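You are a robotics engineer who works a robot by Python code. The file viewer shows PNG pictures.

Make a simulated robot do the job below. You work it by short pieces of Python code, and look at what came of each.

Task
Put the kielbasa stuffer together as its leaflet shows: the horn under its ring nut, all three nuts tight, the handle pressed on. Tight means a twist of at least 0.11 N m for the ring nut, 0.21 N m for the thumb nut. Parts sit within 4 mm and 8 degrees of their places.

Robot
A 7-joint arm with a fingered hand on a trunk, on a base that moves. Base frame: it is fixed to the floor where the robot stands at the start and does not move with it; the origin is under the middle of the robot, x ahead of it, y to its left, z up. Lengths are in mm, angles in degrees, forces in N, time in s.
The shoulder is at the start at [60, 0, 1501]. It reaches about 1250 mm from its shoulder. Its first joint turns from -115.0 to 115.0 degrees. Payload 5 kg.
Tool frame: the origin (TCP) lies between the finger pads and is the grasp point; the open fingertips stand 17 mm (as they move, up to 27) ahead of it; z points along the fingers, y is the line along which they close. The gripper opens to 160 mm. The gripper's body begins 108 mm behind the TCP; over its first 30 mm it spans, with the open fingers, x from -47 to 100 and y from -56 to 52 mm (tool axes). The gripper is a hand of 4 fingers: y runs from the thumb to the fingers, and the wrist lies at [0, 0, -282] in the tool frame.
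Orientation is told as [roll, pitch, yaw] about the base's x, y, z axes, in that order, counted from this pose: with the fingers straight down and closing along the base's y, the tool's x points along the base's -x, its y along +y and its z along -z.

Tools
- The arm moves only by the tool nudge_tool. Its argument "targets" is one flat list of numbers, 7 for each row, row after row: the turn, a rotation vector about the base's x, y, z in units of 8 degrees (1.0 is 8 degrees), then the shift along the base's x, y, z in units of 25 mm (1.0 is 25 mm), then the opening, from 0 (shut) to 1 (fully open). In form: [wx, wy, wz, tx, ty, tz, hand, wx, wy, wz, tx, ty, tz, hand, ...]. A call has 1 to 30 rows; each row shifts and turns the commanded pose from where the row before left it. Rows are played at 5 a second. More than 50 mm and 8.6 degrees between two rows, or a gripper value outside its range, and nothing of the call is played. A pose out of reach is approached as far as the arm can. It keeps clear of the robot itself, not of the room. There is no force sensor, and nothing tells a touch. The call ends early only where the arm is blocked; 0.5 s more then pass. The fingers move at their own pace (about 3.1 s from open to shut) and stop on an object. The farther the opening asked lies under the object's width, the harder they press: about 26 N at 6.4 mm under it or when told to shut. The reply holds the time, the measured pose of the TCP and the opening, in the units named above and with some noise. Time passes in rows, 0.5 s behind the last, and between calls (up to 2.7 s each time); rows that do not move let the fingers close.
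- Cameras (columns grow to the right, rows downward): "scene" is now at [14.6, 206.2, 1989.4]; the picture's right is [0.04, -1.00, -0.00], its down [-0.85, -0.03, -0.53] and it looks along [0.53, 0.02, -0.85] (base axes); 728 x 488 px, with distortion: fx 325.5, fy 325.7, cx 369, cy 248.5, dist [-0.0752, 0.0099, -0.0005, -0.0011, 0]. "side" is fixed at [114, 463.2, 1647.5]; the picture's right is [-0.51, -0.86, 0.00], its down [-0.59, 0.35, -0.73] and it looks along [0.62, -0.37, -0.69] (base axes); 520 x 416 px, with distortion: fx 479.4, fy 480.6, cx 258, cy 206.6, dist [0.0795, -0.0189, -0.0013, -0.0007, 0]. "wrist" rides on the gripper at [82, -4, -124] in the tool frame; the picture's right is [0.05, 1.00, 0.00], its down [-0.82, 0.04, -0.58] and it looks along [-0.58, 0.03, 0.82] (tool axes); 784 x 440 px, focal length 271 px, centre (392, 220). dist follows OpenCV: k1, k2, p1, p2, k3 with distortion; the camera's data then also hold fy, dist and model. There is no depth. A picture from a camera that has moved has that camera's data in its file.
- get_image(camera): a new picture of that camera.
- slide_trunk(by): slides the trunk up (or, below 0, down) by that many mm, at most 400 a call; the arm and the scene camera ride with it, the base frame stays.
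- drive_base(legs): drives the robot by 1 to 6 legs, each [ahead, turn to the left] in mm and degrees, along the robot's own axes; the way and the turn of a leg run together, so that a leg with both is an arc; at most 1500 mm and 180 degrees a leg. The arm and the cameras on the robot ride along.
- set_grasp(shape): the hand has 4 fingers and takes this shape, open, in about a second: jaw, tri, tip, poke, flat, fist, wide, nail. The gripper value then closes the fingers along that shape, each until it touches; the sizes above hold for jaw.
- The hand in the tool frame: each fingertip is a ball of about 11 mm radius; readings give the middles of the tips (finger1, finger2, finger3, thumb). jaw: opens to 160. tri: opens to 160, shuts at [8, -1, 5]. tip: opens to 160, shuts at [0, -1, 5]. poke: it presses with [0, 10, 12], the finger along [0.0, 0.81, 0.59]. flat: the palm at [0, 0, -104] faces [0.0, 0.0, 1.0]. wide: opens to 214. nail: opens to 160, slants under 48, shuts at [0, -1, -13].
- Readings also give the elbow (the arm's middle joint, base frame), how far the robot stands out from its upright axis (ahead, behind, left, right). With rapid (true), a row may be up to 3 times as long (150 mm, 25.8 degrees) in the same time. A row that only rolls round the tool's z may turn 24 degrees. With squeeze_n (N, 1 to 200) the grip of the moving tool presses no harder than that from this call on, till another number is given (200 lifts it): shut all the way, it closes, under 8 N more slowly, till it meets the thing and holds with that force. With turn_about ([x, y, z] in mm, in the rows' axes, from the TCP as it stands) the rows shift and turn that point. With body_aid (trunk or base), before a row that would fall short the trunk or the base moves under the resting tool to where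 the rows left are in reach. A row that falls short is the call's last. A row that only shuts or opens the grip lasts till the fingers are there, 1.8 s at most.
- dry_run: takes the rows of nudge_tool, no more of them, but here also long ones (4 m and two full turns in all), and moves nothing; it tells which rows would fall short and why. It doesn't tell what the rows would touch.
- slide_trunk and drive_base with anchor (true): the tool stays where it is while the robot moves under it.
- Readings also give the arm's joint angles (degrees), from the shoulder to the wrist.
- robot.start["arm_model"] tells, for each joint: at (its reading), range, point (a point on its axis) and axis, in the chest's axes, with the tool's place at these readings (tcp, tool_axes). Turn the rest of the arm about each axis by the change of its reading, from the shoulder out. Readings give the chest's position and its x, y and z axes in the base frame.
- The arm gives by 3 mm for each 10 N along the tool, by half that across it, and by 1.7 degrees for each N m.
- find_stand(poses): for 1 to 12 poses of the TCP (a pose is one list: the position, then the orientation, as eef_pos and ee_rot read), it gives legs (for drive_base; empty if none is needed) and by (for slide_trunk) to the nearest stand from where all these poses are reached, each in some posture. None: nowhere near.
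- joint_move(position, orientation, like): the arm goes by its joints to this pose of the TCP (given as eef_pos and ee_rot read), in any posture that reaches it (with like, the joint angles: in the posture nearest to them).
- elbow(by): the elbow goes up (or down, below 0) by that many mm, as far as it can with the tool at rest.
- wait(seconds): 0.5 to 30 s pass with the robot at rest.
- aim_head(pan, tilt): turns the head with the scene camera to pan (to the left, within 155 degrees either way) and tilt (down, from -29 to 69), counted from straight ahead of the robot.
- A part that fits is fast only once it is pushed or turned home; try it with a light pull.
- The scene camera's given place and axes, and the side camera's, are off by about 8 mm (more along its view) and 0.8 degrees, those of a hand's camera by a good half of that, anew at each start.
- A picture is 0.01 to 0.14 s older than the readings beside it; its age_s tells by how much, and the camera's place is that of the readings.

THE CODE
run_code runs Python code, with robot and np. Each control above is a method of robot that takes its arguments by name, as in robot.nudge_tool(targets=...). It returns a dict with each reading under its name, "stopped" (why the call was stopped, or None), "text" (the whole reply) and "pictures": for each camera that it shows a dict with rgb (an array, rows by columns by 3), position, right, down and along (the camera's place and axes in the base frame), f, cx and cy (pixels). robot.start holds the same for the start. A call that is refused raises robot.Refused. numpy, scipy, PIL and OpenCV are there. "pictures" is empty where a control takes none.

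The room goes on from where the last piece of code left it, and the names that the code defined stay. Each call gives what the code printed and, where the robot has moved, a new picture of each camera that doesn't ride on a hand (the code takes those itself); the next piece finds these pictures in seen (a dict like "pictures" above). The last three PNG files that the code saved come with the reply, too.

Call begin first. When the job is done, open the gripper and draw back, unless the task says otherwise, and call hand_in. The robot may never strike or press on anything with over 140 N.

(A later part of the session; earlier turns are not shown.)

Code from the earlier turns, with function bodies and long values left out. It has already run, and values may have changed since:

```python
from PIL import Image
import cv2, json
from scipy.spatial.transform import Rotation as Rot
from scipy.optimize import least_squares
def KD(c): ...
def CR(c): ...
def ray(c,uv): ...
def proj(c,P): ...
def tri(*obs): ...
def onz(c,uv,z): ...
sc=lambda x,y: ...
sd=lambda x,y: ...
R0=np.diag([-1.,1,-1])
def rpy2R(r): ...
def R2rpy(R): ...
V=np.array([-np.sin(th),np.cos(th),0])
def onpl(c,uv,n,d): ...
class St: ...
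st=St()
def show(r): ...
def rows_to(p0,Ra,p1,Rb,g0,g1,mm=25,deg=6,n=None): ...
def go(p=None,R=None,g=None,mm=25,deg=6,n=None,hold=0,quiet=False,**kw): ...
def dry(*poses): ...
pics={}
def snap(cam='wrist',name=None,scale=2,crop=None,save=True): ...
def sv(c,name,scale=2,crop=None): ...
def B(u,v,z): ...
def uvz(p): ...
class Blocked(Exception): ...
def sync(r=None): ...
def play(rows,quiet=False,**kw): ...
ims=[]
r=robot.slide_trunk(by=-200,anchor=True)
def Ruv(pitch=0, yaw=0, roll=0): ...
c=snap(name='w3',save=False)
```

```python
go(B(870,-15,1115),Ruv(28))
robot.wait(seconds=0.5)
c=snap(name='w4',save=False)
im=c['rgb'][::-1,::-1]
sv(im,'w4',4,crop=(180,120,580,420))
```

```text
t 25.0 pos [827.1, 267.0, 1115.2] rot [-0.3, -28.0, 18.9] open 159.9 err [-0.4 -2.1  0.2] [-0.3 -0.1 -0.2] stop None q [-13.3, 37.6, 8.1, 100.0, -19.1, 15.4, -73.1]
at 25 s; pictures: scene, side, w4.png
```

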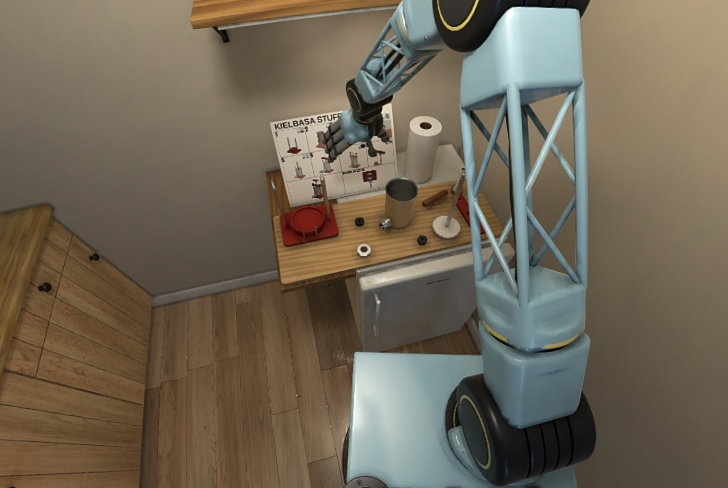

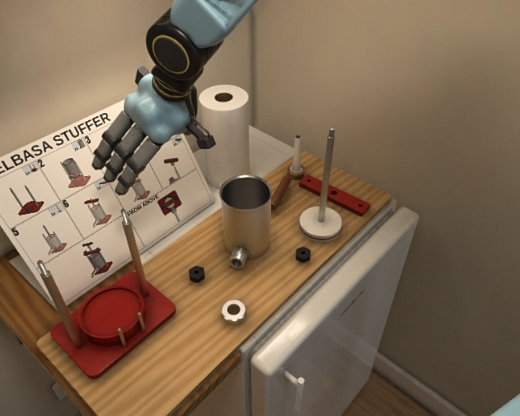

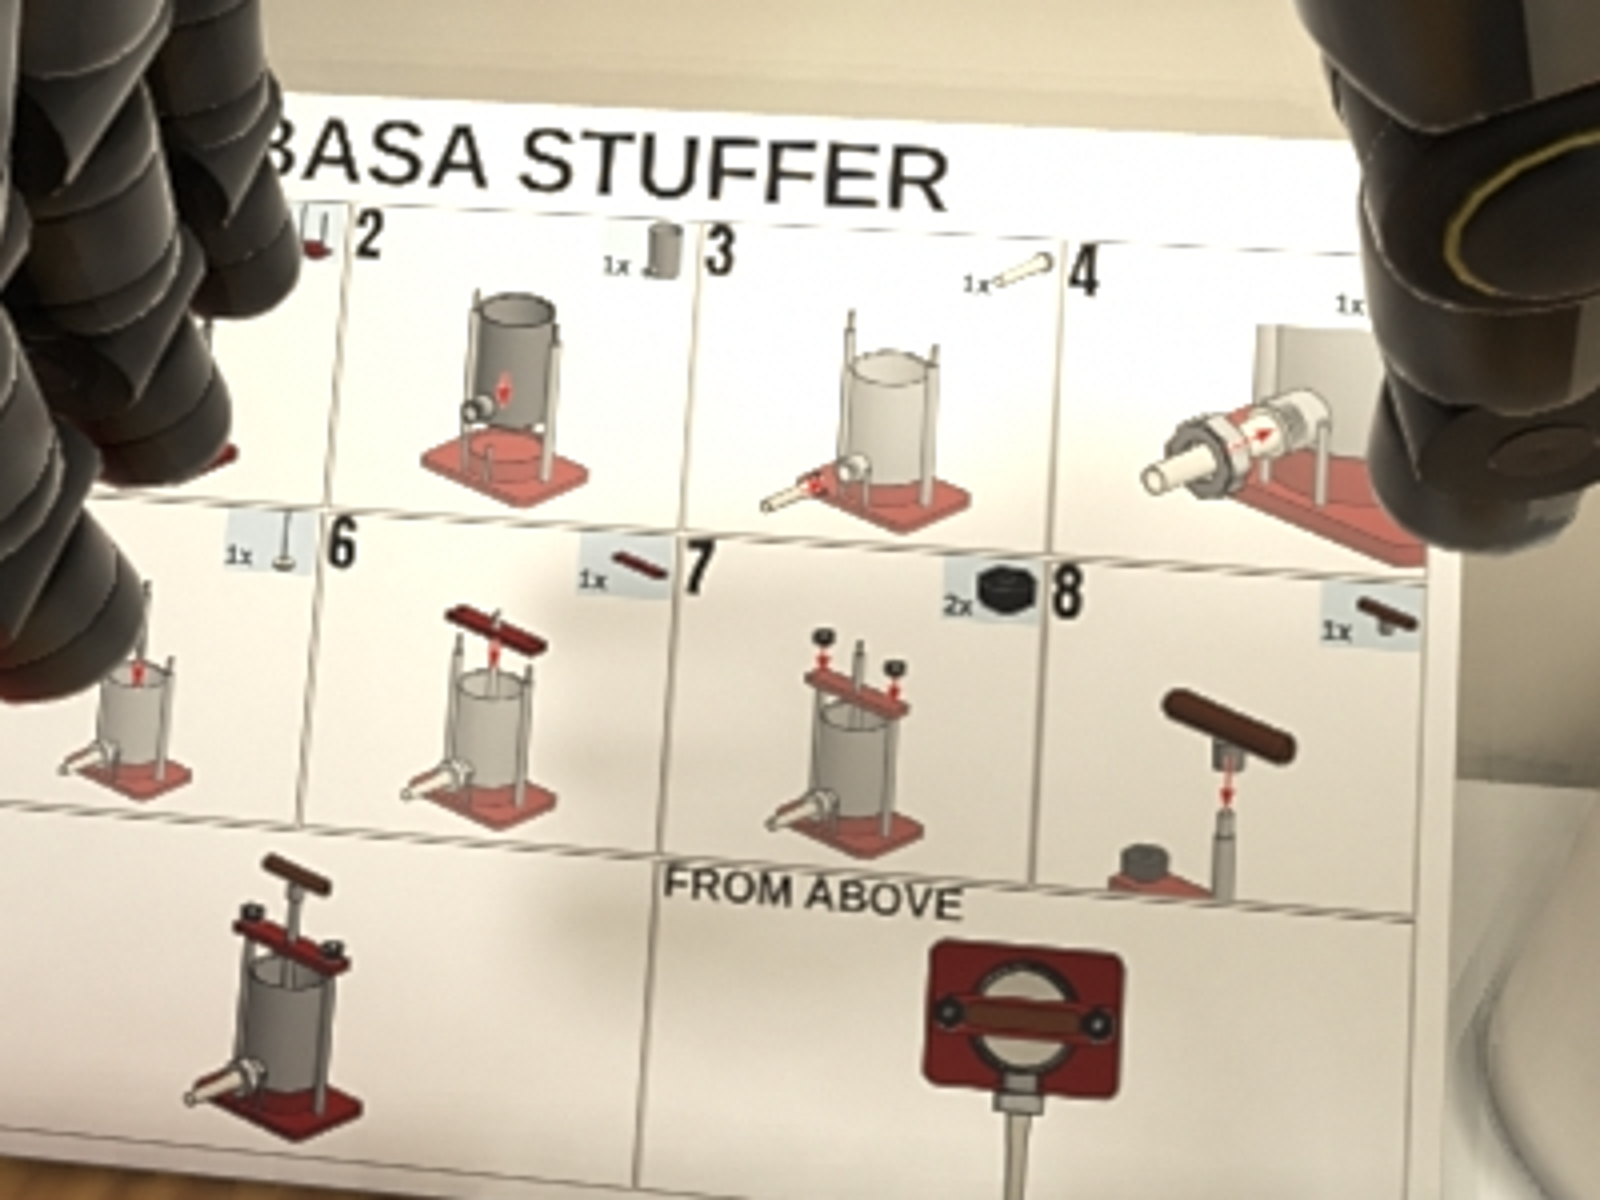

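```python
def settle(t=0.5):
    r=robot.wait(seconds=t);st.last=r;return r
for i in range(4):
    r=settle();c=robot.get_image(camera='wrist')['pictures']['wrist']
    Rt=rpy2R(r['ee_rot']);
    with np.printoptions(precision=4): print(r['eef_pos'],r['ee_rot'],Rt.T@(c['position']-r['eef_pos']),Rt.T@c['along'],Rt.T@c['right'])
print(st.p)
go(B(800,0,1200),Ruv(20),quiet=True)
sur=[]
def survey(lst):
    for (u,v,z,pit,yaw) in lst:
        go(B(u,v,z),Ruv(pit,yaw),quiet=True,mm=30,deg=7);r=settle(0.6);show(r)
        n='s%d'%len(sur);c=snap(name=n,save=False);c['cmd']=(st.p.copy(),st.R.copy());sur.append(c)
survey([(700,0,1205,0,0),(700,190,1205,0,0),(600,190,1205,0,0),(620,250,1205,0,-40),(640,100,1205,0,45),(660,-100,1205,-10,0),(700,-220,1205,0,-30),(600,-250,1205,0,-20)])
sv(np.vstack([np.hstack([sur[i]['rgb'],sur[i+1]['rgb']]) for i in range(0,8,2)]),'sur',1)
```

```text
[827.3, 266.8, 1115.3] [-0.2, -28.2, 18.9] [  80.6064   -3.4921 -122.7506] [-0.5745  0.0294  0.818 ] [0.0525 0.9986 0.0011]
[827.3, 266.8, 1115.3] [-0.2, -28.2, 18.9] [  80.5592   -3.4924 -122.8388] [-0.5745  0.0294  0.818 ] [0.0525 0.9986 0.0011]
[827.3, 266.8, 1115.3] [-0.2, -28.2, 18.9] [  80.5592   -3.4924 -122.8388] [-0.5745  0.0294  0.818 ] [0.0525 0.9986 0.0011]
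[827.3, 266.8, 1115.3] [-0.2, -28.2, 18.9] [  80.5592   -3.4924 -122.8388] [-0.5745  0.0294  0.818 ] [0.0525 0.9986 0.0011]
[ 827.5  269.1 1115. ]
t 31.1 pos [662.0, 226.8, 1203.5] rot [0.1, -0.2, 18.9] open 159.9 err [ 0.1 -1.1 -1.5] [ 0.2 -0.2 -0.1] stop None q [-7.3, 26.1, 17.0, 102.7, -9.2, 52.3, -80.6]
t 33.6 pos [599.9, 405.0, 1203.5] rot [0.1, -0.2, 19.0] open 159.9 err [-0.1 -2.5 -1.5] [ 0.2 -0.2  0. ] stop None q [-23.6, 29.3, 17.9, 97.4, -10.6, 54.7, -63.5]
t 35.4 pos [508.1, 374.0, 1205.0] rot [0.1, -0.2, 18.9] open 159.9 err [ 2.6 -1.  -0. ] [ 0.2 -0.2 -0.1] stop None q [-23.5, 20.4, 19.6, 111.8, -8.9, 49.0, -61.0]
t 37.6 pos [506.9, 436.6, 1203.7] rot [-0.3, 0.0, -21.0] open 159.9 err [ 2.1 -1.6 -1.3] [-0.3  0.1  0. ] stop None q [-34.7, 23.9, 12.1, 105.4, -6.4, 51.6, -19.3]
t 41.2 pos [574.5, 300.4, 1203.5] rot [0.1, 0.3, 64.0] open 159.9 err [ 1.9 -2.5 -1.5] [-0.2  0.2 -0. ] stop None q [-8.3, 22.8, 27.0, 109.9, -13.3, 50.6, -111.9]
t 43.6 pos [659.0, 118.5, 1203.6] rot [0.0, 10.1, 18.9] open 159.9 err [ 2.4 -1.8 -1.4] [-0.   0.1 -0.1] stop None q [-1.0, 27.8, 14.1, 100.2, -8.3, 63.1, -90.5]
t 46.3 pos [732.8, 18.2, 1204.5] rot [0.2, -0.1, -10.9] open 159.9 err [-0.7 -1.7 -0.5] [ 0.2 -0.1  0.1] stop None q [3.6, 28.5, 6.8, 97.6, -3.8, 54.1, -74.5]
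t 48.1 pos [648.7, -42.8, 1204.5] rot [0.2, 0.1, -1.3] open 159.9 err [-0.  -1.8 -0.5] [ 0.2  0.1 -0.3] stop None q [11.4, 20.6, 8.6, 110.5, -3.8, 49.2, -89.5]
at 48 s; pictures: scene, side, sur.png
```

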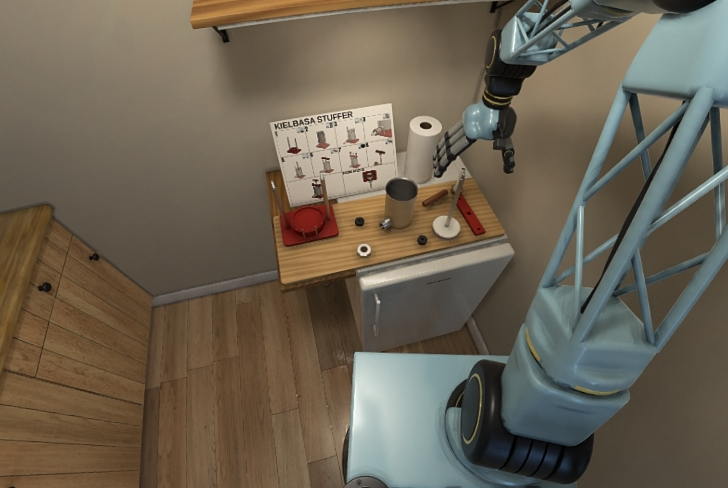

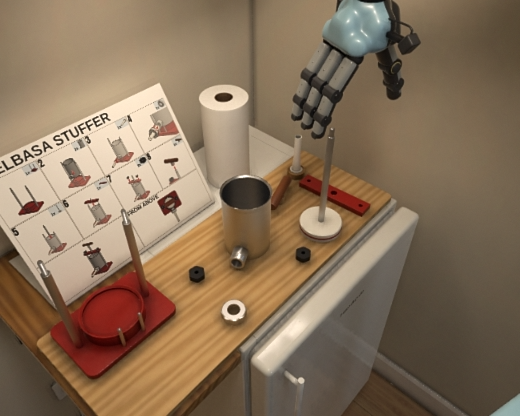

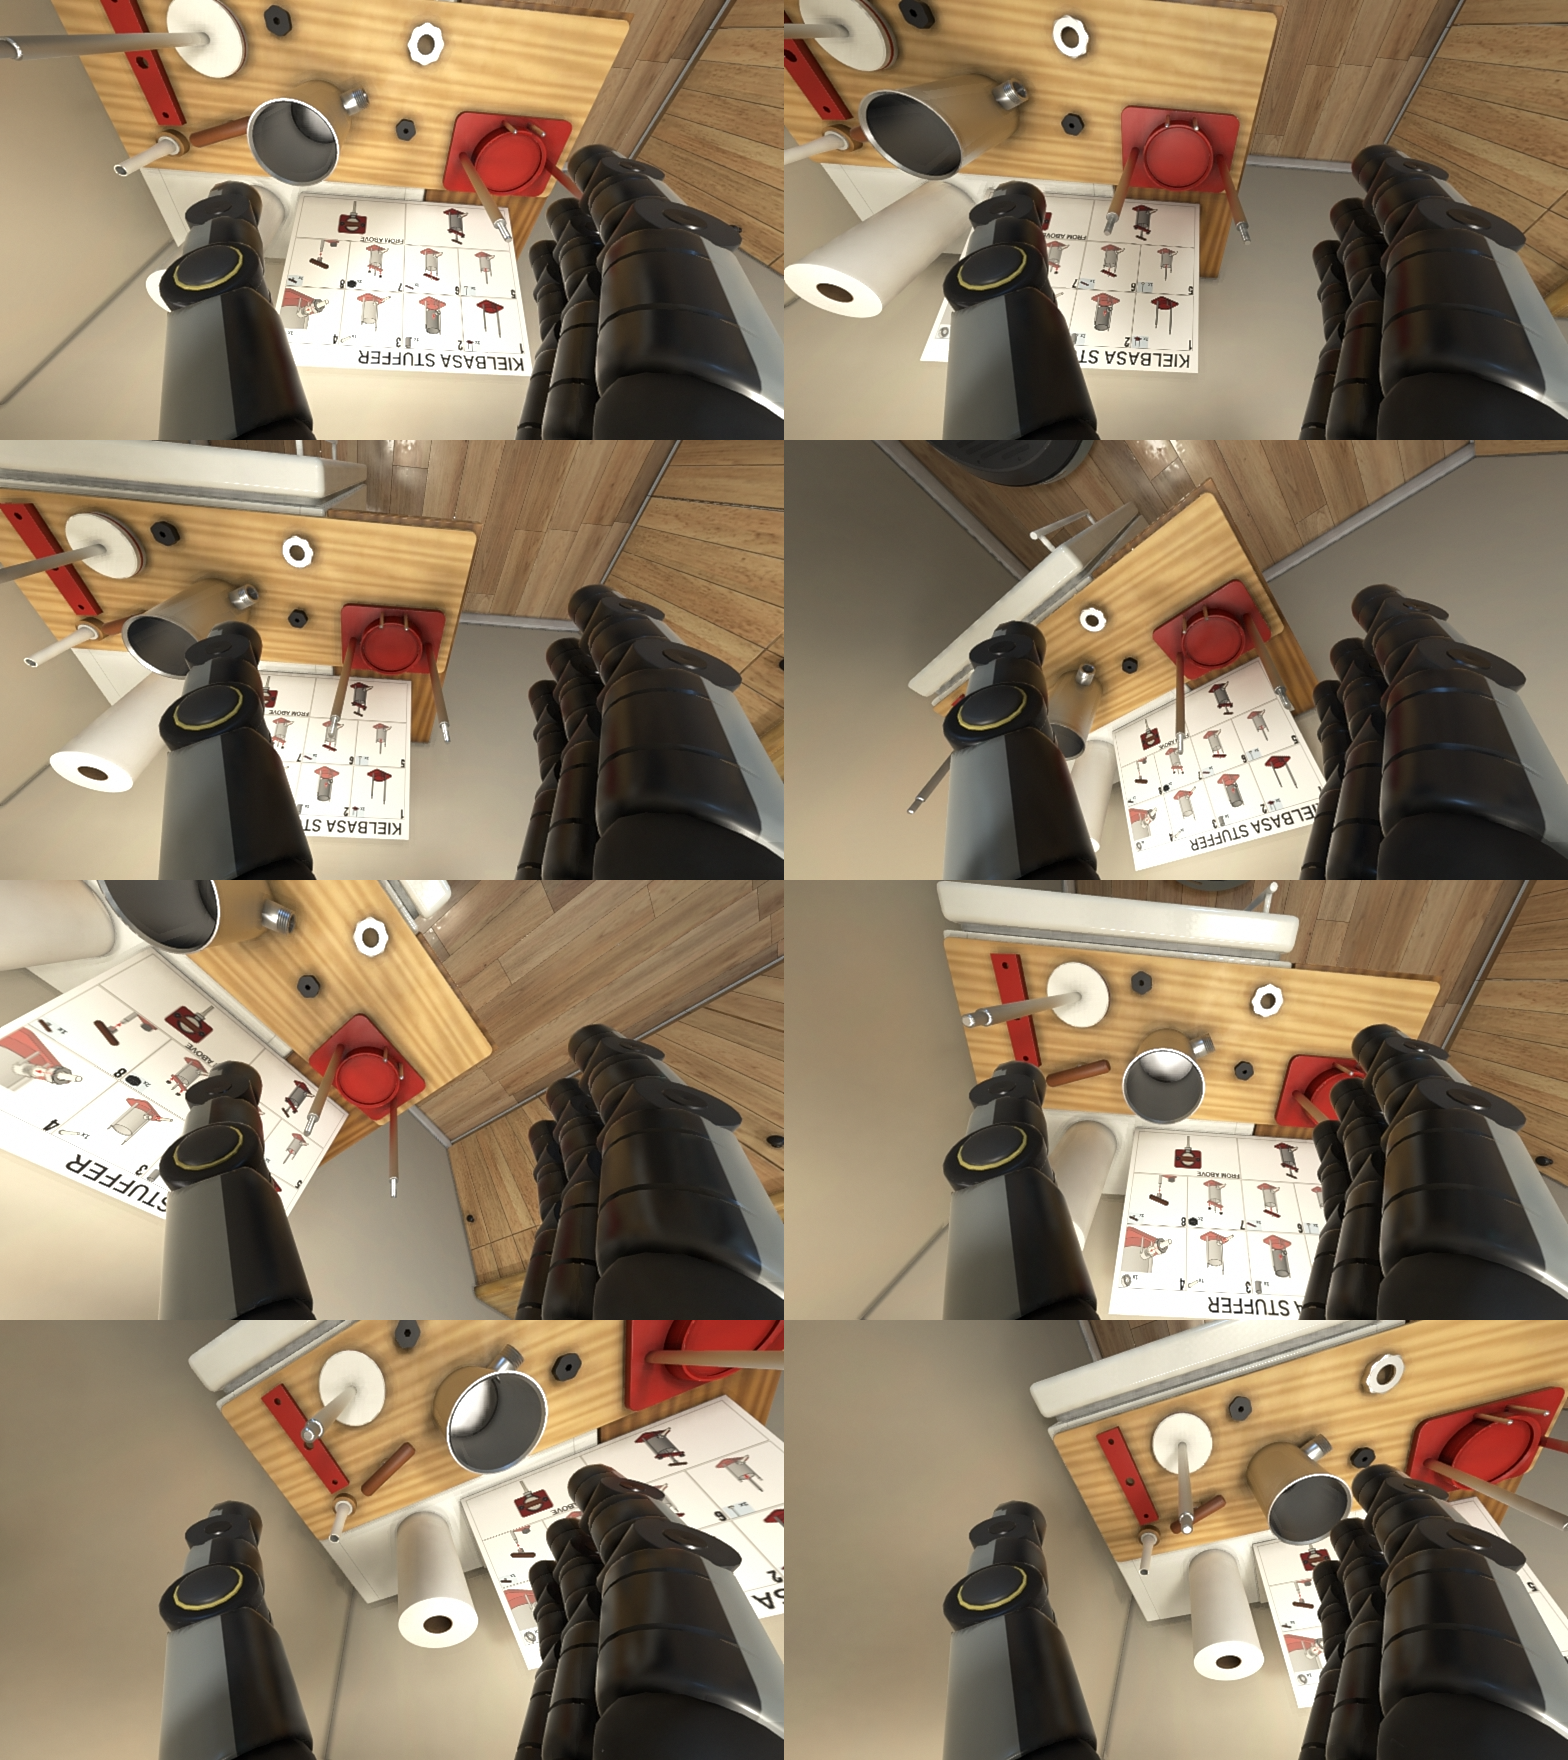

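```python
for c in sur:
    with np.printoptions(precision=4): print(c['R'].T@(c['position']-c['tcp']),c['R'].T@c['along'],c['R'].T@c['right'])
views=sur+[pics['w4']]
# hand mask
mask=np.full((440,784),255,np.uint8)
cv2.fillPoly(mask,[np.array([(150,440),(155,270),(180,195),(215,172),(270,185),(275,290),(325,440)]),np.array([(510,440),(525,235),(542,195),(562,190),(562,145),(600,135),(670,155),(700,195),(750,225),(784,350),(784,440)])],0)
sift=cv2.SIFT_create(nfeatures=4000,contrastThreshold=0.02)
def feats(c,m=mask):
    g=cv2.cvtColor(c['rgb'],cv2.COLOR_RGB2GRAY);g2=cv2.resize(g,None,fx=2,fy=2,interpolation=cv2.INTER_CUBIC)
    k,d=sift.detectAndCompute(g2,None if m is None else cv2.resize(m,None,fx=2,fy=2))
    return (np.array([x.pt for x in k])-0.25+.5)/2-.5,d
F=[feats(c) for c in views]
bf=cv2.BFMatcher()
M=[]
for i in range(len(views)):
    for j in range(i+1,len(views)):
        ms=bf.knnMatch(F[i][1],F[j][1],k=2);n=0
        for a,b in ms:
            if a.distance<0.7*b.distance:
                ua,ub=F[i][0][a.queryIdx],F[j][0][a.trainIdx]
                P,e=tri((views[i],ua),(views[j],ub))
                dist=np.linalg.norm(P-views[i]['position'])
                if e[0]/dist*271<3 and 100<dist<1800 and (P-views[i]['position'])@views[i]['along']>0:
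                    M.append((i,j,ua,ub,P));n+=1
        print(n,end=' ')
print(len(M))
```

```text
[  82.1406   -3.5428 -122.7938] [-0.5767  0.0298  0.8164] [ 0.0511  0.9987 -0.0003]
[  81.3303   -4.4164 -124.0925] [-0.5771  0.0279  0.8162] [0.0497 0.9988 0.0011]
[  81.4481   -3.991  -122.8922] [-0.5776  0.029   0.8158] [0.0517 0.9987 0.0011]
[  82.5046   -6.7157 -123.2665] [-0.5779  0.0319  0.8154] [ 0.0528  0.9986 -0.0018]
[  82.8401   -3.267  -123.6738] [-0.5778  0.0289  0.8156] [0.0502 0.9988 0.0002]
[  82.5273   -5.3662 -123.1357] [-0.5765  0.0301  0.8167] [ 0.0515  0.9986 -0.0005]
[  80.0824   -3.0165 -123.0512] [-0.5751  0.03    0.8175] [ 0.0511  0.9988 -0.0006]
[  81.3378   -3.8155 -122.0723] [-0.5785  0.0289  0.8152] [0.0526 0.9987 0.002 ]
214 227 186 133 321 78 24 156 406 146 98 87 12 5 90 212 85 129 13 7 72 107 175 46 25 105 73 28 10 73 106 48 135 81 26 14 3753
at 48 s; pictures: none, as the robot has not moved
```

```python
I=np.array([m[0] for m in M]);J=np.array([m[1] for m in M]);UA=np.array([m[2] for m in M]);UB=np.array([m[3] for m in M])
nv=len(views)
Cp=np.array([c['position'] for c in views]);Cr=np.array([CR(c).T for c in views]) # cam->base
def poses(x):
    dR=Rot.from_rotvec(x[:3],degrees=True).as_matrix();dt=x[3:6]
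    pv=x[8:].reshape(nv,6)
    Rs=Rot.from_rotvec(pv[:,:3],degrees=True).as_matrix()@Cr@dR
    Ps=Cp+Cr@dt+pv[:,3:]
    return Rs,Ps
def res(x,sp=1.0,sr=0.1):
    Rs,Ps=poses(x);f=271+x[6];k=x[7]
    def d(uv):
        n=(uv-[392-.5,220-.5])/f;n=n*(1+k*(n**2).sum(1,keepdims=True));v=np.c_[n,np.ones(len(n))];return v/np.linalg.norm(v,axis=1,keepdims=True)
    da=np.einsum('nij,nj->ni',Rs[I],d(UA));db=np.einsum('nij,nj->ni',Rs[J],d(UB));t=Ps[J]-Ps[I];t/=np.linalg.norm(t,axis=1,keepdims=True)
    na=np.cross(t,da);nb=np.cross(t,db)
    e=(na*db).sum(1)/np.sqrt((na**2).sum(1)+(nb**2).sum(1))*271/0.3
    e=np.sign(e)*np.sqrt(2*np.log1p(e**2/2))*0.5
    pv=x[8:].reshape(nv,6)
    return np.r_[e,x[:3]/0.5,x[3:6]/4,x[6]/2,x[7]/0.01,(pv[:,:3]/sr).ravel(),(pv[:,3:]/sp).ravel()]
s=least_squares(res,np.zeros(8+6*nv),x_scale='jac')
with np.printoptions(precision=3):
    print(s.x[:8],s.cost,np.median(np.abs(s.fun[:len(M)]))*0.6);print(s.x[8:].reshape(nv,6))
    cov=np.linalg.inv(s.jac.T@s.jac);print(np.sqrt(np.diag(cov))[:8])
Rs,Ps=poses(s.x)
for i,c in enumerate(sur):
    p,R=c['cmd']
    with np.printoptions(precision=2):print('cmd',R.T@(Ps[i]-p),Rot.from_matrix(R.T@Rs[i]).as_rotvec(degrees=True),'read',c['R'].T@(Ps[i]-c['tcp']),Rot.from_matrix(c['R'].T@Rs[i]).as_rotvec(degrees=True))
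```

```text
[ 0.33  -0.446 -0.032 -5.775 -0.204  1.347  0.69  -0.001] 371.55838463101173 0.10080783977921969
[[ 0.016 -0.114  0.054 -0.086 -1.083  0.636]
 [ 0.015  0.045 -0.023 -0.065  0.489 -0.08 ]
 [-0.001  0.073 -0.045  0.033 -0.329  0.174]
 [-0.053  0.019  0.013  0.12   0.156 -0.157]
 [-0.034 -0.038  0.004  0.23   0.359 -0.267]
 [-0.009 -0.051  0.008 -0.126  0.395 -0.482]
 [-0.027 -0.001  0.058 -0.139 -0.095 -0.08 ]
 [ 0.055  0.011 -0.049 -0.172  0.163  0.193]
 [ 0.044  0.062  0.006  0.206 -0.056  0.062]]
[0.104 0.09  0.106 1.017 1.517 1.66  0.597 0.001]
cmd [  82.34  -11.43 -120.41] [-27.85 -27.03  84.25] read [  81.66  -10.27 -122.21] [-27.64 -26.92  84.16]
cmd [  81.69  -12.26 -121.  ] [-27.72 -26.97  84.32] read [  80.33   -9.67 -122.8 ] [-27.49 -26.88  84.33]
cmd [  78.88  -11.92 -121.56] [-27.72 -26.98  84.33] read [  80.61  -10.05 -121.86] [-27.51 -26.87  84.24]
cmd [  79.01  -12.4  -120.65] [-27.43 -27.06  84.04] read [  81.53  -12.26 -121.88] [-27.67 -26.84  84.13]
cmd [  82.29  -12.1  -121.1 ] [-27.39 -26.64  84.34] read [  81.51   -9.05 -122.19] [-27.54 -26.95  84.26]
cmd [  79.44  -13.09 -120.49] [-27.49 -26.79  84.33] read [  81.53  -10.69 -121.44] [-27.57 -26.85  84.21]
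cmd [  79.85  -11.22 -121.08] [-27.73 -26.64  84.15] read [  79.3    -8.87 -121.75] [-27.47 -26.73  84.2 ]
cmd [  80.41  -11.15 -120.67] [-27.63 -26.83  84.53] read [  80.6    -9.39 -121.06] [-27.59 -26.96  84.16]
at 48 s; pictures: none, as the robot has not moved
```

```python
HE=s.x[:8].copy();HE[7]=0
def cc(c):
    Rr=CR(c).T;Rn=Rr@Rot.from_rotvec(HE[:3],degrees=True).as_matrix()
    d=dict(c);d.update(position=c['position']+Rr@HE[3:6],right=Rn[:,0],down=Rn[:,1],along=Rn[:,2],f=271+HE[6],cx=391.5,cy=219.5);d['raw']=c
    return d
cs=[cc(c) for c in sur]
def q(i,x,y): return (cs[i],(x-784*(i%2),y-440*(i//2)))
P={}
def T(k,*o):
    p,e=tri(*[q(*a) for a in o]);P[k]=p;print(k,p,uvz(p),e)
T('ring',(0,425,44),(1,1071,37),(2,297,551),(3,1092,619),(4,370,937),(5,1267,1000),(7,1384,1374))
T('nutA',(0,406,130),(1,1073,125),(2,298,619),(3,1130,665),(4,308,987),(5,1244,1071),(6,568,1367),(7,1364,1458))
T('nutB',(0,277,21),(2,163,534),(5,1141,983),(6,407,1333),(7,1240,1409))
T('postR',(0,507,240),(1,1109,234),(3,1180,752),(4,310,1130))
T('postL',(1,1246,241),(2,446,740),(4,393,1195))
T('rod',(3,910,811),(5,967,1021),(6,307,1437),(7,1187,1528))
T('horn',(0,121,170),(2,30,662),(6,334,1538),(7,1144,1572))
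T('pinR',(0,516,131),(1,1165,128),(2,383,625),(3,1187,632),(4,394,1056))
T('pinL',(0,543,133),(1,1196,130),(2,407,626),(3,1205,620),(4,402,1077))
T('cyl',(0,293,142),(1,910,135),(5,1163,1086),(6,497,1421),(7,1308,1509))
T('bar1',(0,135,6),(2,19,513),(5,1005,965),(6,277,1399),(7,1112,1438))
T('bar2',(0,166,111),(1,826,110),(2,86,605),(6,336,1484))
T('barc',(0,152,65),(2,58,567),(7,1130,1482))
T('boardFL',(0,627,22),(1,1274,15),(2,474,533),(3,1214,494),(4,490,1053),(5,1438,983))
T('boardFR',(5,945,938),(6,217,1406),(7,1054,1433))
```

```text
ring [588.7 237.9 882.9] [634.1  33.3 882.9] [0.8, 0.7, 0.2, 0.2, 0.1, 0.6, 0.7]
nutA [706.5 260.4 881.5] [752.8  16.2 881.5] [1.3, 1.0, 0.6, 0.9, 0.6, 0.6, 1.1, 0.3]
nutB [638.1  45.3 883.2] [ 618.1 -164.9  883.2] [1.7, 1.2, 0.1, 0.2, 0.9]
postR [ 708.7  366.3 1108.2] [ 789.3  115.6 1108.2] [1.1, 3.1, 1.2, 4.5]
postL [ 667.3  502.  1107.6] [ 794.3  257.4 1107.6] [1.0, 0.1, 1.1]
rod [ 692.   -40.1 1133.2] [ 641.2 -263.2 1133.2] [0.4, 0.6, 1.5, 1.5]
horn [873.9 -97.2 984.4] [ 794.6 -376.4  984.4] [2.0, 1.0, 0.3, 0.7]
pinR [632.1 397.6 939.4] [727.1 170.2 939.4] [2.4, 8.0, 1.7, 5.5, 13.1]
pinL [623.3 435.6 937.6] [731.2 209.  937.6] [1.3, 3.7, 3.1, 2.3, 1.4]
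cyl [ 730.9  123.  1018.5] [ 731.2 -121.7 1018.5] [1.6, 1.2, 1.4, 2.2, 2.0]
bar1 [ 690.5 -153.   870.2] [ 603.  -369.5  870.2] [15.1, 6.8, 5.3, 3.6, 1.7]
bar2 [ 825.3 -101.7  878.7] [ 747.2 -364.9  878.7] [6.4, 5.0, 4.2, 5.1]
barc [ 762.6 -126.8  870.8] [ 679.8 -368.2  870.8] [5.8, 3.6, 2.5]
boardFL [466.  488.5 864.1] [599.7 310.2 864.1] [3.2, 3.4, 2.0, 7.3, 3.6, 3.0]
boardFR [ 685.3 -246.9  871.3] [ 567.6 -456.5  871.3] [2.8, 2.8, 2.3]
at 48 s; pictures: none, as the robot has not moved
```

```python
from scipy.ndimage import map_coordinates, gaussian_filter
def basis(n):
    n=np.array(n,float);n/=np.linalg.norm(n);a=np.cross(n,[0,0,1.]) if abs(n[2])<0.9 else np.cross(n,[0,1.,0]);a/=np.linalg.norm(a);return a,np.cross(n,a)
def circ(c,r,n=(0,0,1),k=72):
    a,b=basis(n);t=np.linspace(0,2*np.pi,k,endpoint=False)
    return np.array(c)+r*(np.outer(np.cos(t),a)+np.outer(np.sin(t),b))
def overlay(c,curves,crop=None,scale=4,flip=False,center=None,half=60):
    im=c['rgb']
    if center is not None:
        uv=proj(c,center)[0];hx,hy=(half,half) if np.isscalar(half) else half
        crop=(int(uv[0])-hx,int(uv[1])-hy,int(uv[0])+hx,int(uv[1])+hy)
    crop=crop or (0,0,im.shape[1],im.shape[0])
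    big=Image.fromarray(im).crop(crop);big=np.array(big.resize((int(big.width*scale),int(big.height*scale)),Image.BICUBIC))
    cols=[(0,255,0),(0,255,255),(255,0,255),(255,255,0),(0,128,255)]
    for i,cv in enumerate(curves):
        uv=(proj(c,cv)-crop[:2]+.5)*scale-.5
        for p in uv:
            if np.abs(p).max()<1e5: cv2.circle(big,(int(round(p[0]*16)),int(round(p[1]*16))),16,cols[i%5],-1,cv2.LINE_AA,4)
    return big
def tile(ims,cols,name):
    h=max(i.shape[0] for i in ims);w=max(i.shape[1] for i in ims);rows=-(-len(ims)//cols)
    o=np.zeros((h*rows,w*cols,3),np.uint8)
    for k,i in enumerate(ims): o[k//cols*h:k//cols*h+i.shape[0],k%cols*w:k%cols*w+i.shape[1]]=i
    Image.fromarray(o).save(name+'.png')
def edges(c,pts,tang,rng=3,sign=0,usemask=True,chan=None,minmag=4):
    im=c['rgb'].astype(float)
    if chan is not None: im=(im@np.array(chan,float))[...,None]
    uv=proj(c,pts);t=proj(c,pts+tang*0.1)-uv;t/=np.linalg.norm(t,axis=1,keepdims=True)+1e-12;n=np.c_[t[:,1],-t[:,0]]
    s=np.arange(-rng-1,rng+1.01,0.25);prof=0
    for o in(-1,0,1):
        X=uv[:,None,:]+n[:,None,:]*s[None,:,None]+t[:,None,:]*o*0.7
        prof=prof+np.stack([map_coordinates(im[...,k],[X[...,1],X[...,0]],order=1,mode='nearest') for k in range(im.shape[2])],-1)/3
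    prof=gaussian_filter(prof,(0,1.5,0));g=np.gradient(prof,axis=1)*4
    mag=np.linalg.norm(g,axis=2)/np.sqrt(im.shape[2]) if sign==0 else sign*g.mean(2)
    k=mag[:,4:-4].argmax(1)+4;i=np.arange(len(k));a,b,cc_=mag[i,k-1],mag[i,k],mag[i,k+1]
    off=s[k]+0.25*np.clip(0.5*(a-cc_)/(a-2*b+cc_-1e-9),-1,1)
    H,W=im.shape[:2];ok=(uv[:,0]>3)&(uv[:,0]<W-4)&(uv[:,1]>3)&(uv[:,1]<H-4)&(b>minmag)&(b>=a)&(b>=cc_)
    if usemask and W==784: ok&=mask[np.clip(uv[:,1].astype(int),0,H-1),np.clip(uv[:,0].astype(int),0,W-1)]>0
    return uv+n*off[:,None],n,ok
def fit(model,x0,cams,rngs=(4,2.5,1.5,1.2),prior=None,verbose=True,**kw):
    # model(x,c)-> pts,tangents
    x=np.array(x0,float)
    for rng in rngs:
        E=[edges(c,*model(x,c),rng=rng,**kw) for c in cams]
        def f(y):
            r=[((proj(c,model(y,c)[0])-e)*n).sum(1)[ok] for c,(e,n,ok) in zip(cams,E)]
            if prior is not None: r.append((y-np.array(x0))/np.array(prior)*0.4)
            return np.concatenate(r)
        s=least_squares(f,x,loss='cauchy',f_scale=0.4,diff_step=None,x_scale=1.0);x=s.x
    if verbose:
        with np.printoptions(precision=2): print('fit',x,'n',len(s.fun),'med',round(float(np.median(np.abs(s.fun))),2))
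    return x
def mcirc(c0,r,n=(0,0,1),k=72):
    p=circ(c0,r,n,k);t=np.cross(np.array(n,float),p-c0);return p,t/np.linalg.norm(t,axis=1,keepdims=True)
def msil(c,p0,p1,r0,r1=None,k=15):
    r1=r0 if r1 is None else r1
    p0=np.array(p0,float);p1=np.array(p1,float);a=(p1-p0)/np.linalg.norm(p1-p0);t=np.linspace(0,1,k)[:,None]
    ax=p0+(p1-p0)*t;r=r0+(r1-r0)*t;w=c['position']-p0;w-=a*(w@a);d=np.linalg.norm(w);w/=d;s=np.cross(a,w)
    ca=r/d;sa=np.sqrt(1-ca**2)
    return np.vstack([ax+r*(w*ca+s*sa),ax+r*(w*ca-s*sa)]),np.vstack([np.tile(a,(k,1)),np.tile(-a,(k,1))])
def cat(*ms): return np.vstack([m[0] for m in ms]),np.vstack([m[1] for m in ms])
cw1=cc(pics['w1'])
cams=[cs[i] for i in (0,1,5,6,7)]
xc=fit(lambda x,c:mcirc(x[:3],x[3]),[*P['cyl'],48],cams)
tile([overlay(c,[circ(xc[:3],xc[3]),circ([xc[0],xc[1],868],xc[3])],center=xc[:3]-[0,0,50],half=85,scale=3) for c in cams+[cw1]],3,'a')
bc=(P['postR']+P['postL'])/2;bc[2]=890
cams=[cs[i] for i in (0,1,2,3,4)]
tile([overlay(c,[],center=bc+[0,0,30],half=85,scale=3) for c in cams+[cw1]],3,'b')
```

```text
fit [ 734.91  123.54 1015.22   48.87] n 265 med 0.36
at 48 s; pictures: a.png, b.png
```

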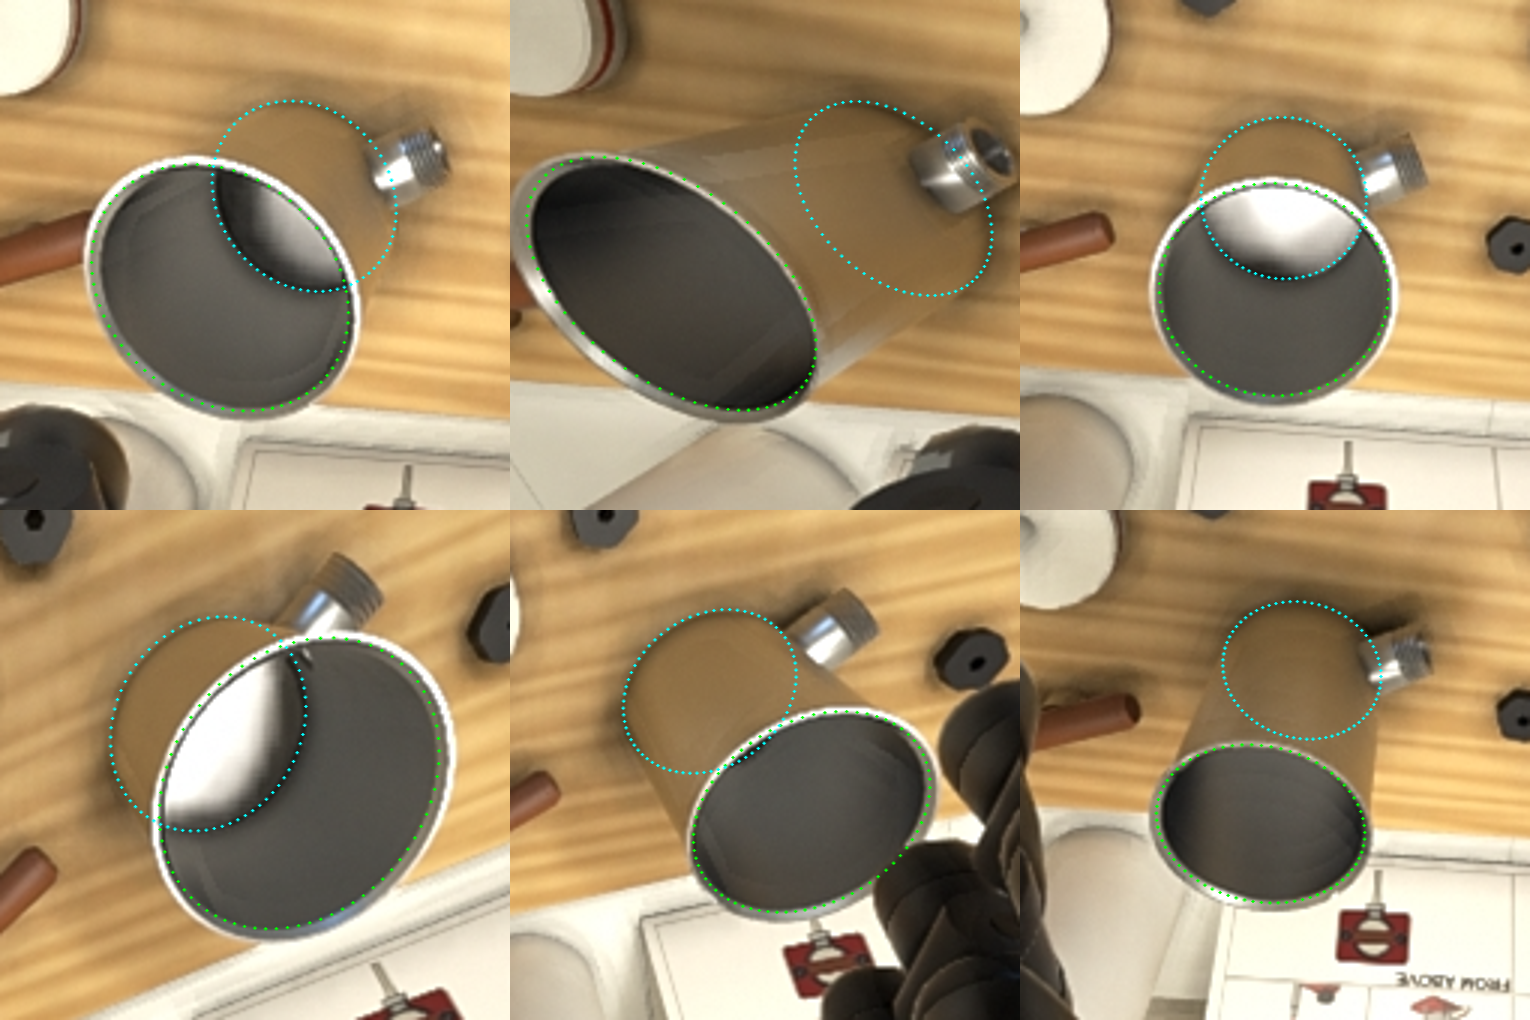

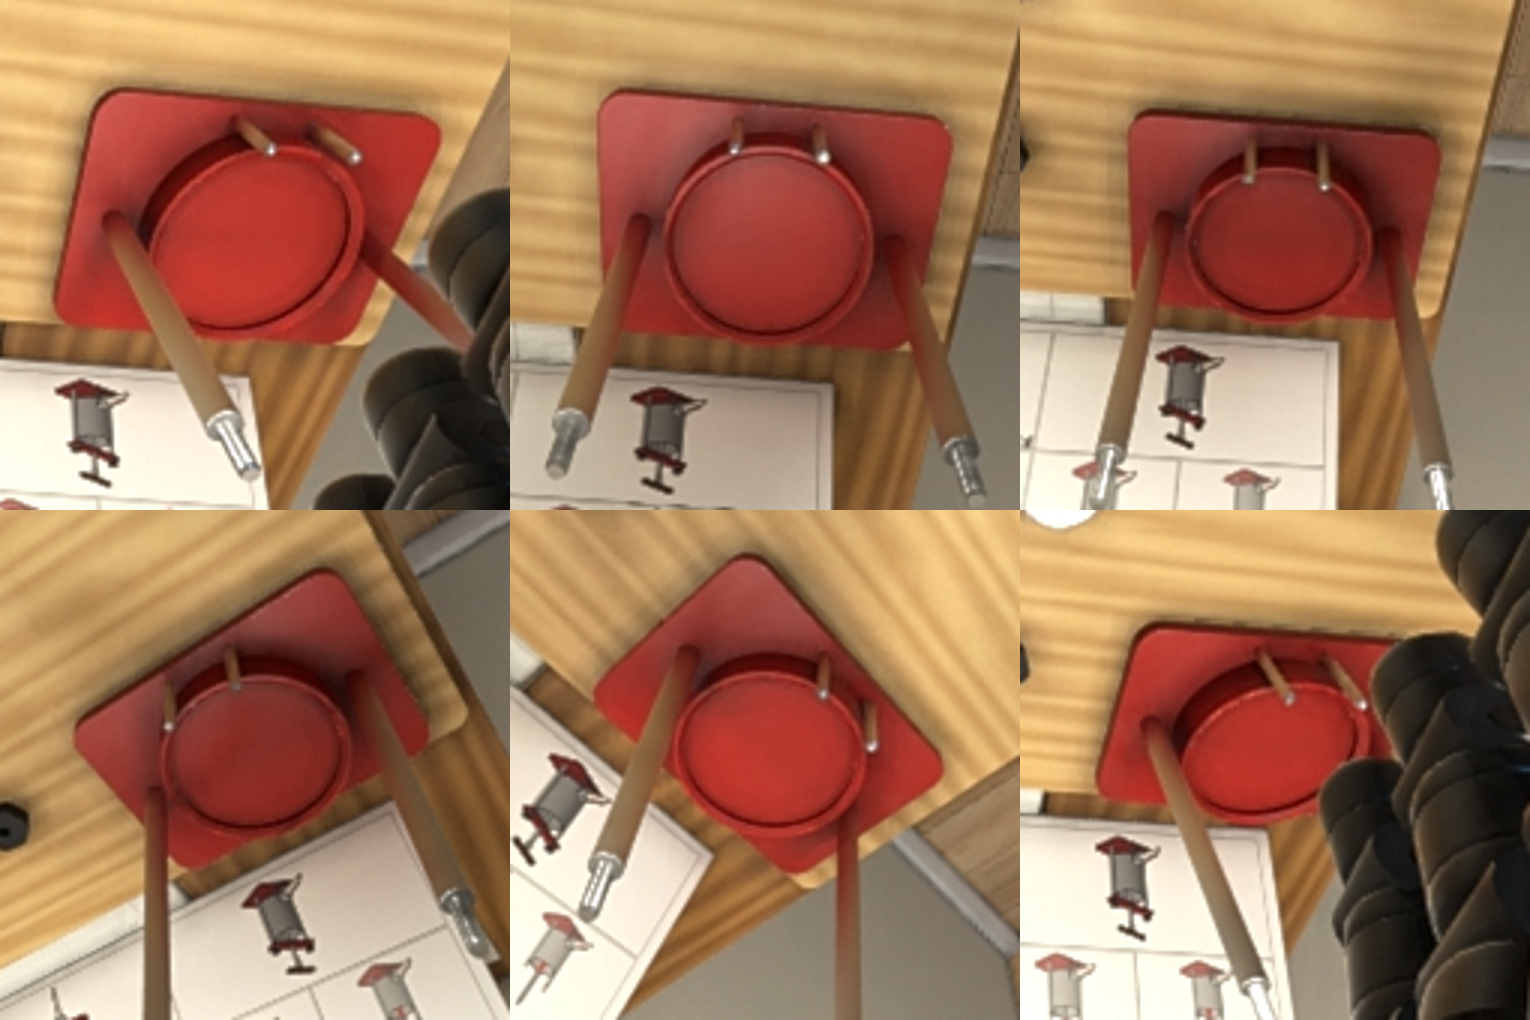

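```python
class Tl:
    def __init__(s,cams,center,half,scale,cols,name,curves=()):
        s.m=[];ims=[];hx,hy=(half,half) if np.isscalar(half) else half
        for c in cams:
            uv=proj(c,center)[0];crop=(int(uv[0])-hx,int(uv[1])-hy,int(uv[0])+hx,int(uv[1])+hy)
            ims.append(overlay(c,[k(c) if callable(k) else k for k in curves],crop=crop,scale=scale));s.m.append((c,crop))
        s.w=int(2*hx*scale);s.h=int(2*hy*scale);s.cols=cols;s.sc=scale
        if name: tile(ims,cols,name)
    def ob(s,x,y):
        k=int(y//s.h)*s.cols+int(x//s.w);c,crop=s.m[k]
        return c,(crop[0]+(x%s.w+.5)/s.sc-.5,crop[1]+(y%s.h+.5)/s.sc-.5)
    def tri(s,*xy,name=''):
        p,e=tri(*[s.ob(*a) for a in xy]);print(name,p,uvz(p),e);return p
tb=Tl(cams+[cw1],bc+[0,0,30],85,3,3,None)
P['pinR']=tb.tri((271,149),(735,149),(1249,178),(169,726),(823,694),(1289,698),name='pinR')
P['pinL']=tb.tri((355,156),(823,157),(1324,186),(235,685),(871,746),(1362,705),name='pinL')
P['postR']=tb.tri((250,472),(557,469),(590,912),name='postR')
P['postL']=tb.tri((976,497),(484,953),name='postL')
P['ringc']=tb.tri((255,242),(769,245),(1279,245),(257,756),(770,756),name='ringc')
red=[1,-0.5,-0.5]
xr=fit(lambda x,c:mcirc(x[:3],x[3]),[*P['ringc'],56],cams,rngs=(2,1.5,1.2))
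def mpost(x,c): return msil(c,[x[0],x[1],930],[x[0],x[1],1075],x[2])
pR=fit(mpost,[*P['postR'][:2],7],cams);pL=fit(mpost,[*P['postL'][:2],7],cams[1:])
print((pR+pL)/2,np.linalg.norm(pR[:2]-pL[:2]),np.degrees(np.arctan2(pR[0]-pL[0],pL[1]-pR[1])))
Tl(cams+[cw1],bc+[0,0,30],85,3,3,'b',[circ(xr[:3],xr[3]),lambda c:mpost(pR,c)[0],lambda c:mpost(pL,c)[0]])
ccams=[cs[i] for i in (0,1,5,6,7)]
ta=Tl(ccams+[cw1],xc[:3]-[0,0,50],85,3,3,None)
P['spout']=ta.tri((443,152),(993,152),(1420,158),(361,569),(862,605),(1427,656),name='spout')
d=P['spout']-xc[:3];print(np.degrees(np.arctan2(d[1],d[0])),np.linalg.norm(d[:2]))
xc2=fit(lambda x,c:mcirc(x[:3],x[3]),[*xc[:3],52.5],ccams,rngs=(1.5,1.2))
Tl(ccams+[cw1],xc[:3]-[0,0,50],85,3,3,'a',[circ(xc2[:3],xc2[3]),circ(P['spout'],15,[d[0],d[1],0],24)]);
```

```text
pinR [635.6 396.6 936.6] [730.1 168.  936.6] [0.4, 0.8, 0.8, 0.3, 0.4, 0.8]
pinL [624.  436.3 936.5] [732.1 209.4 936.5] [0.8, 0.6, 1.4, 0.8, 0.4, 0.4]
postR [ 708.   365.5 1109.4] [ 788.4  115.1 1109.4] [0.2, 1.0, 0.8]
postL [ 668.6  503.8 1109. ] [ 796.1  258.7 1109. ] [1.0, 1.0]
ringc [686.  434.4 908.5] [790.  187.4 908.5] [2.1, 1.3, 0.8, 1.8, 1.5]
fit [687.77 433.71 905.76  53.97] n 299 med 0.32
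fit [708.37 365.62   6.88] n 143 med 0.27
fit [666.64 502.48   6.67] n 108 med 0.26
[687.5 434.1   6.8] 143.07870989452056 16.954999295741807
spout [677.5 183.3 895.7] [700.3 -47.3 895.7] [2.0, 1.4, 1.1, 1.9, 3.5, 3.3]
133.8609186493485 82.84449700107535
fit [ 735.54  124.12 1016.57   52.13] n 274 med 0.46
at 48 s; pictures: b.png, a.png
```

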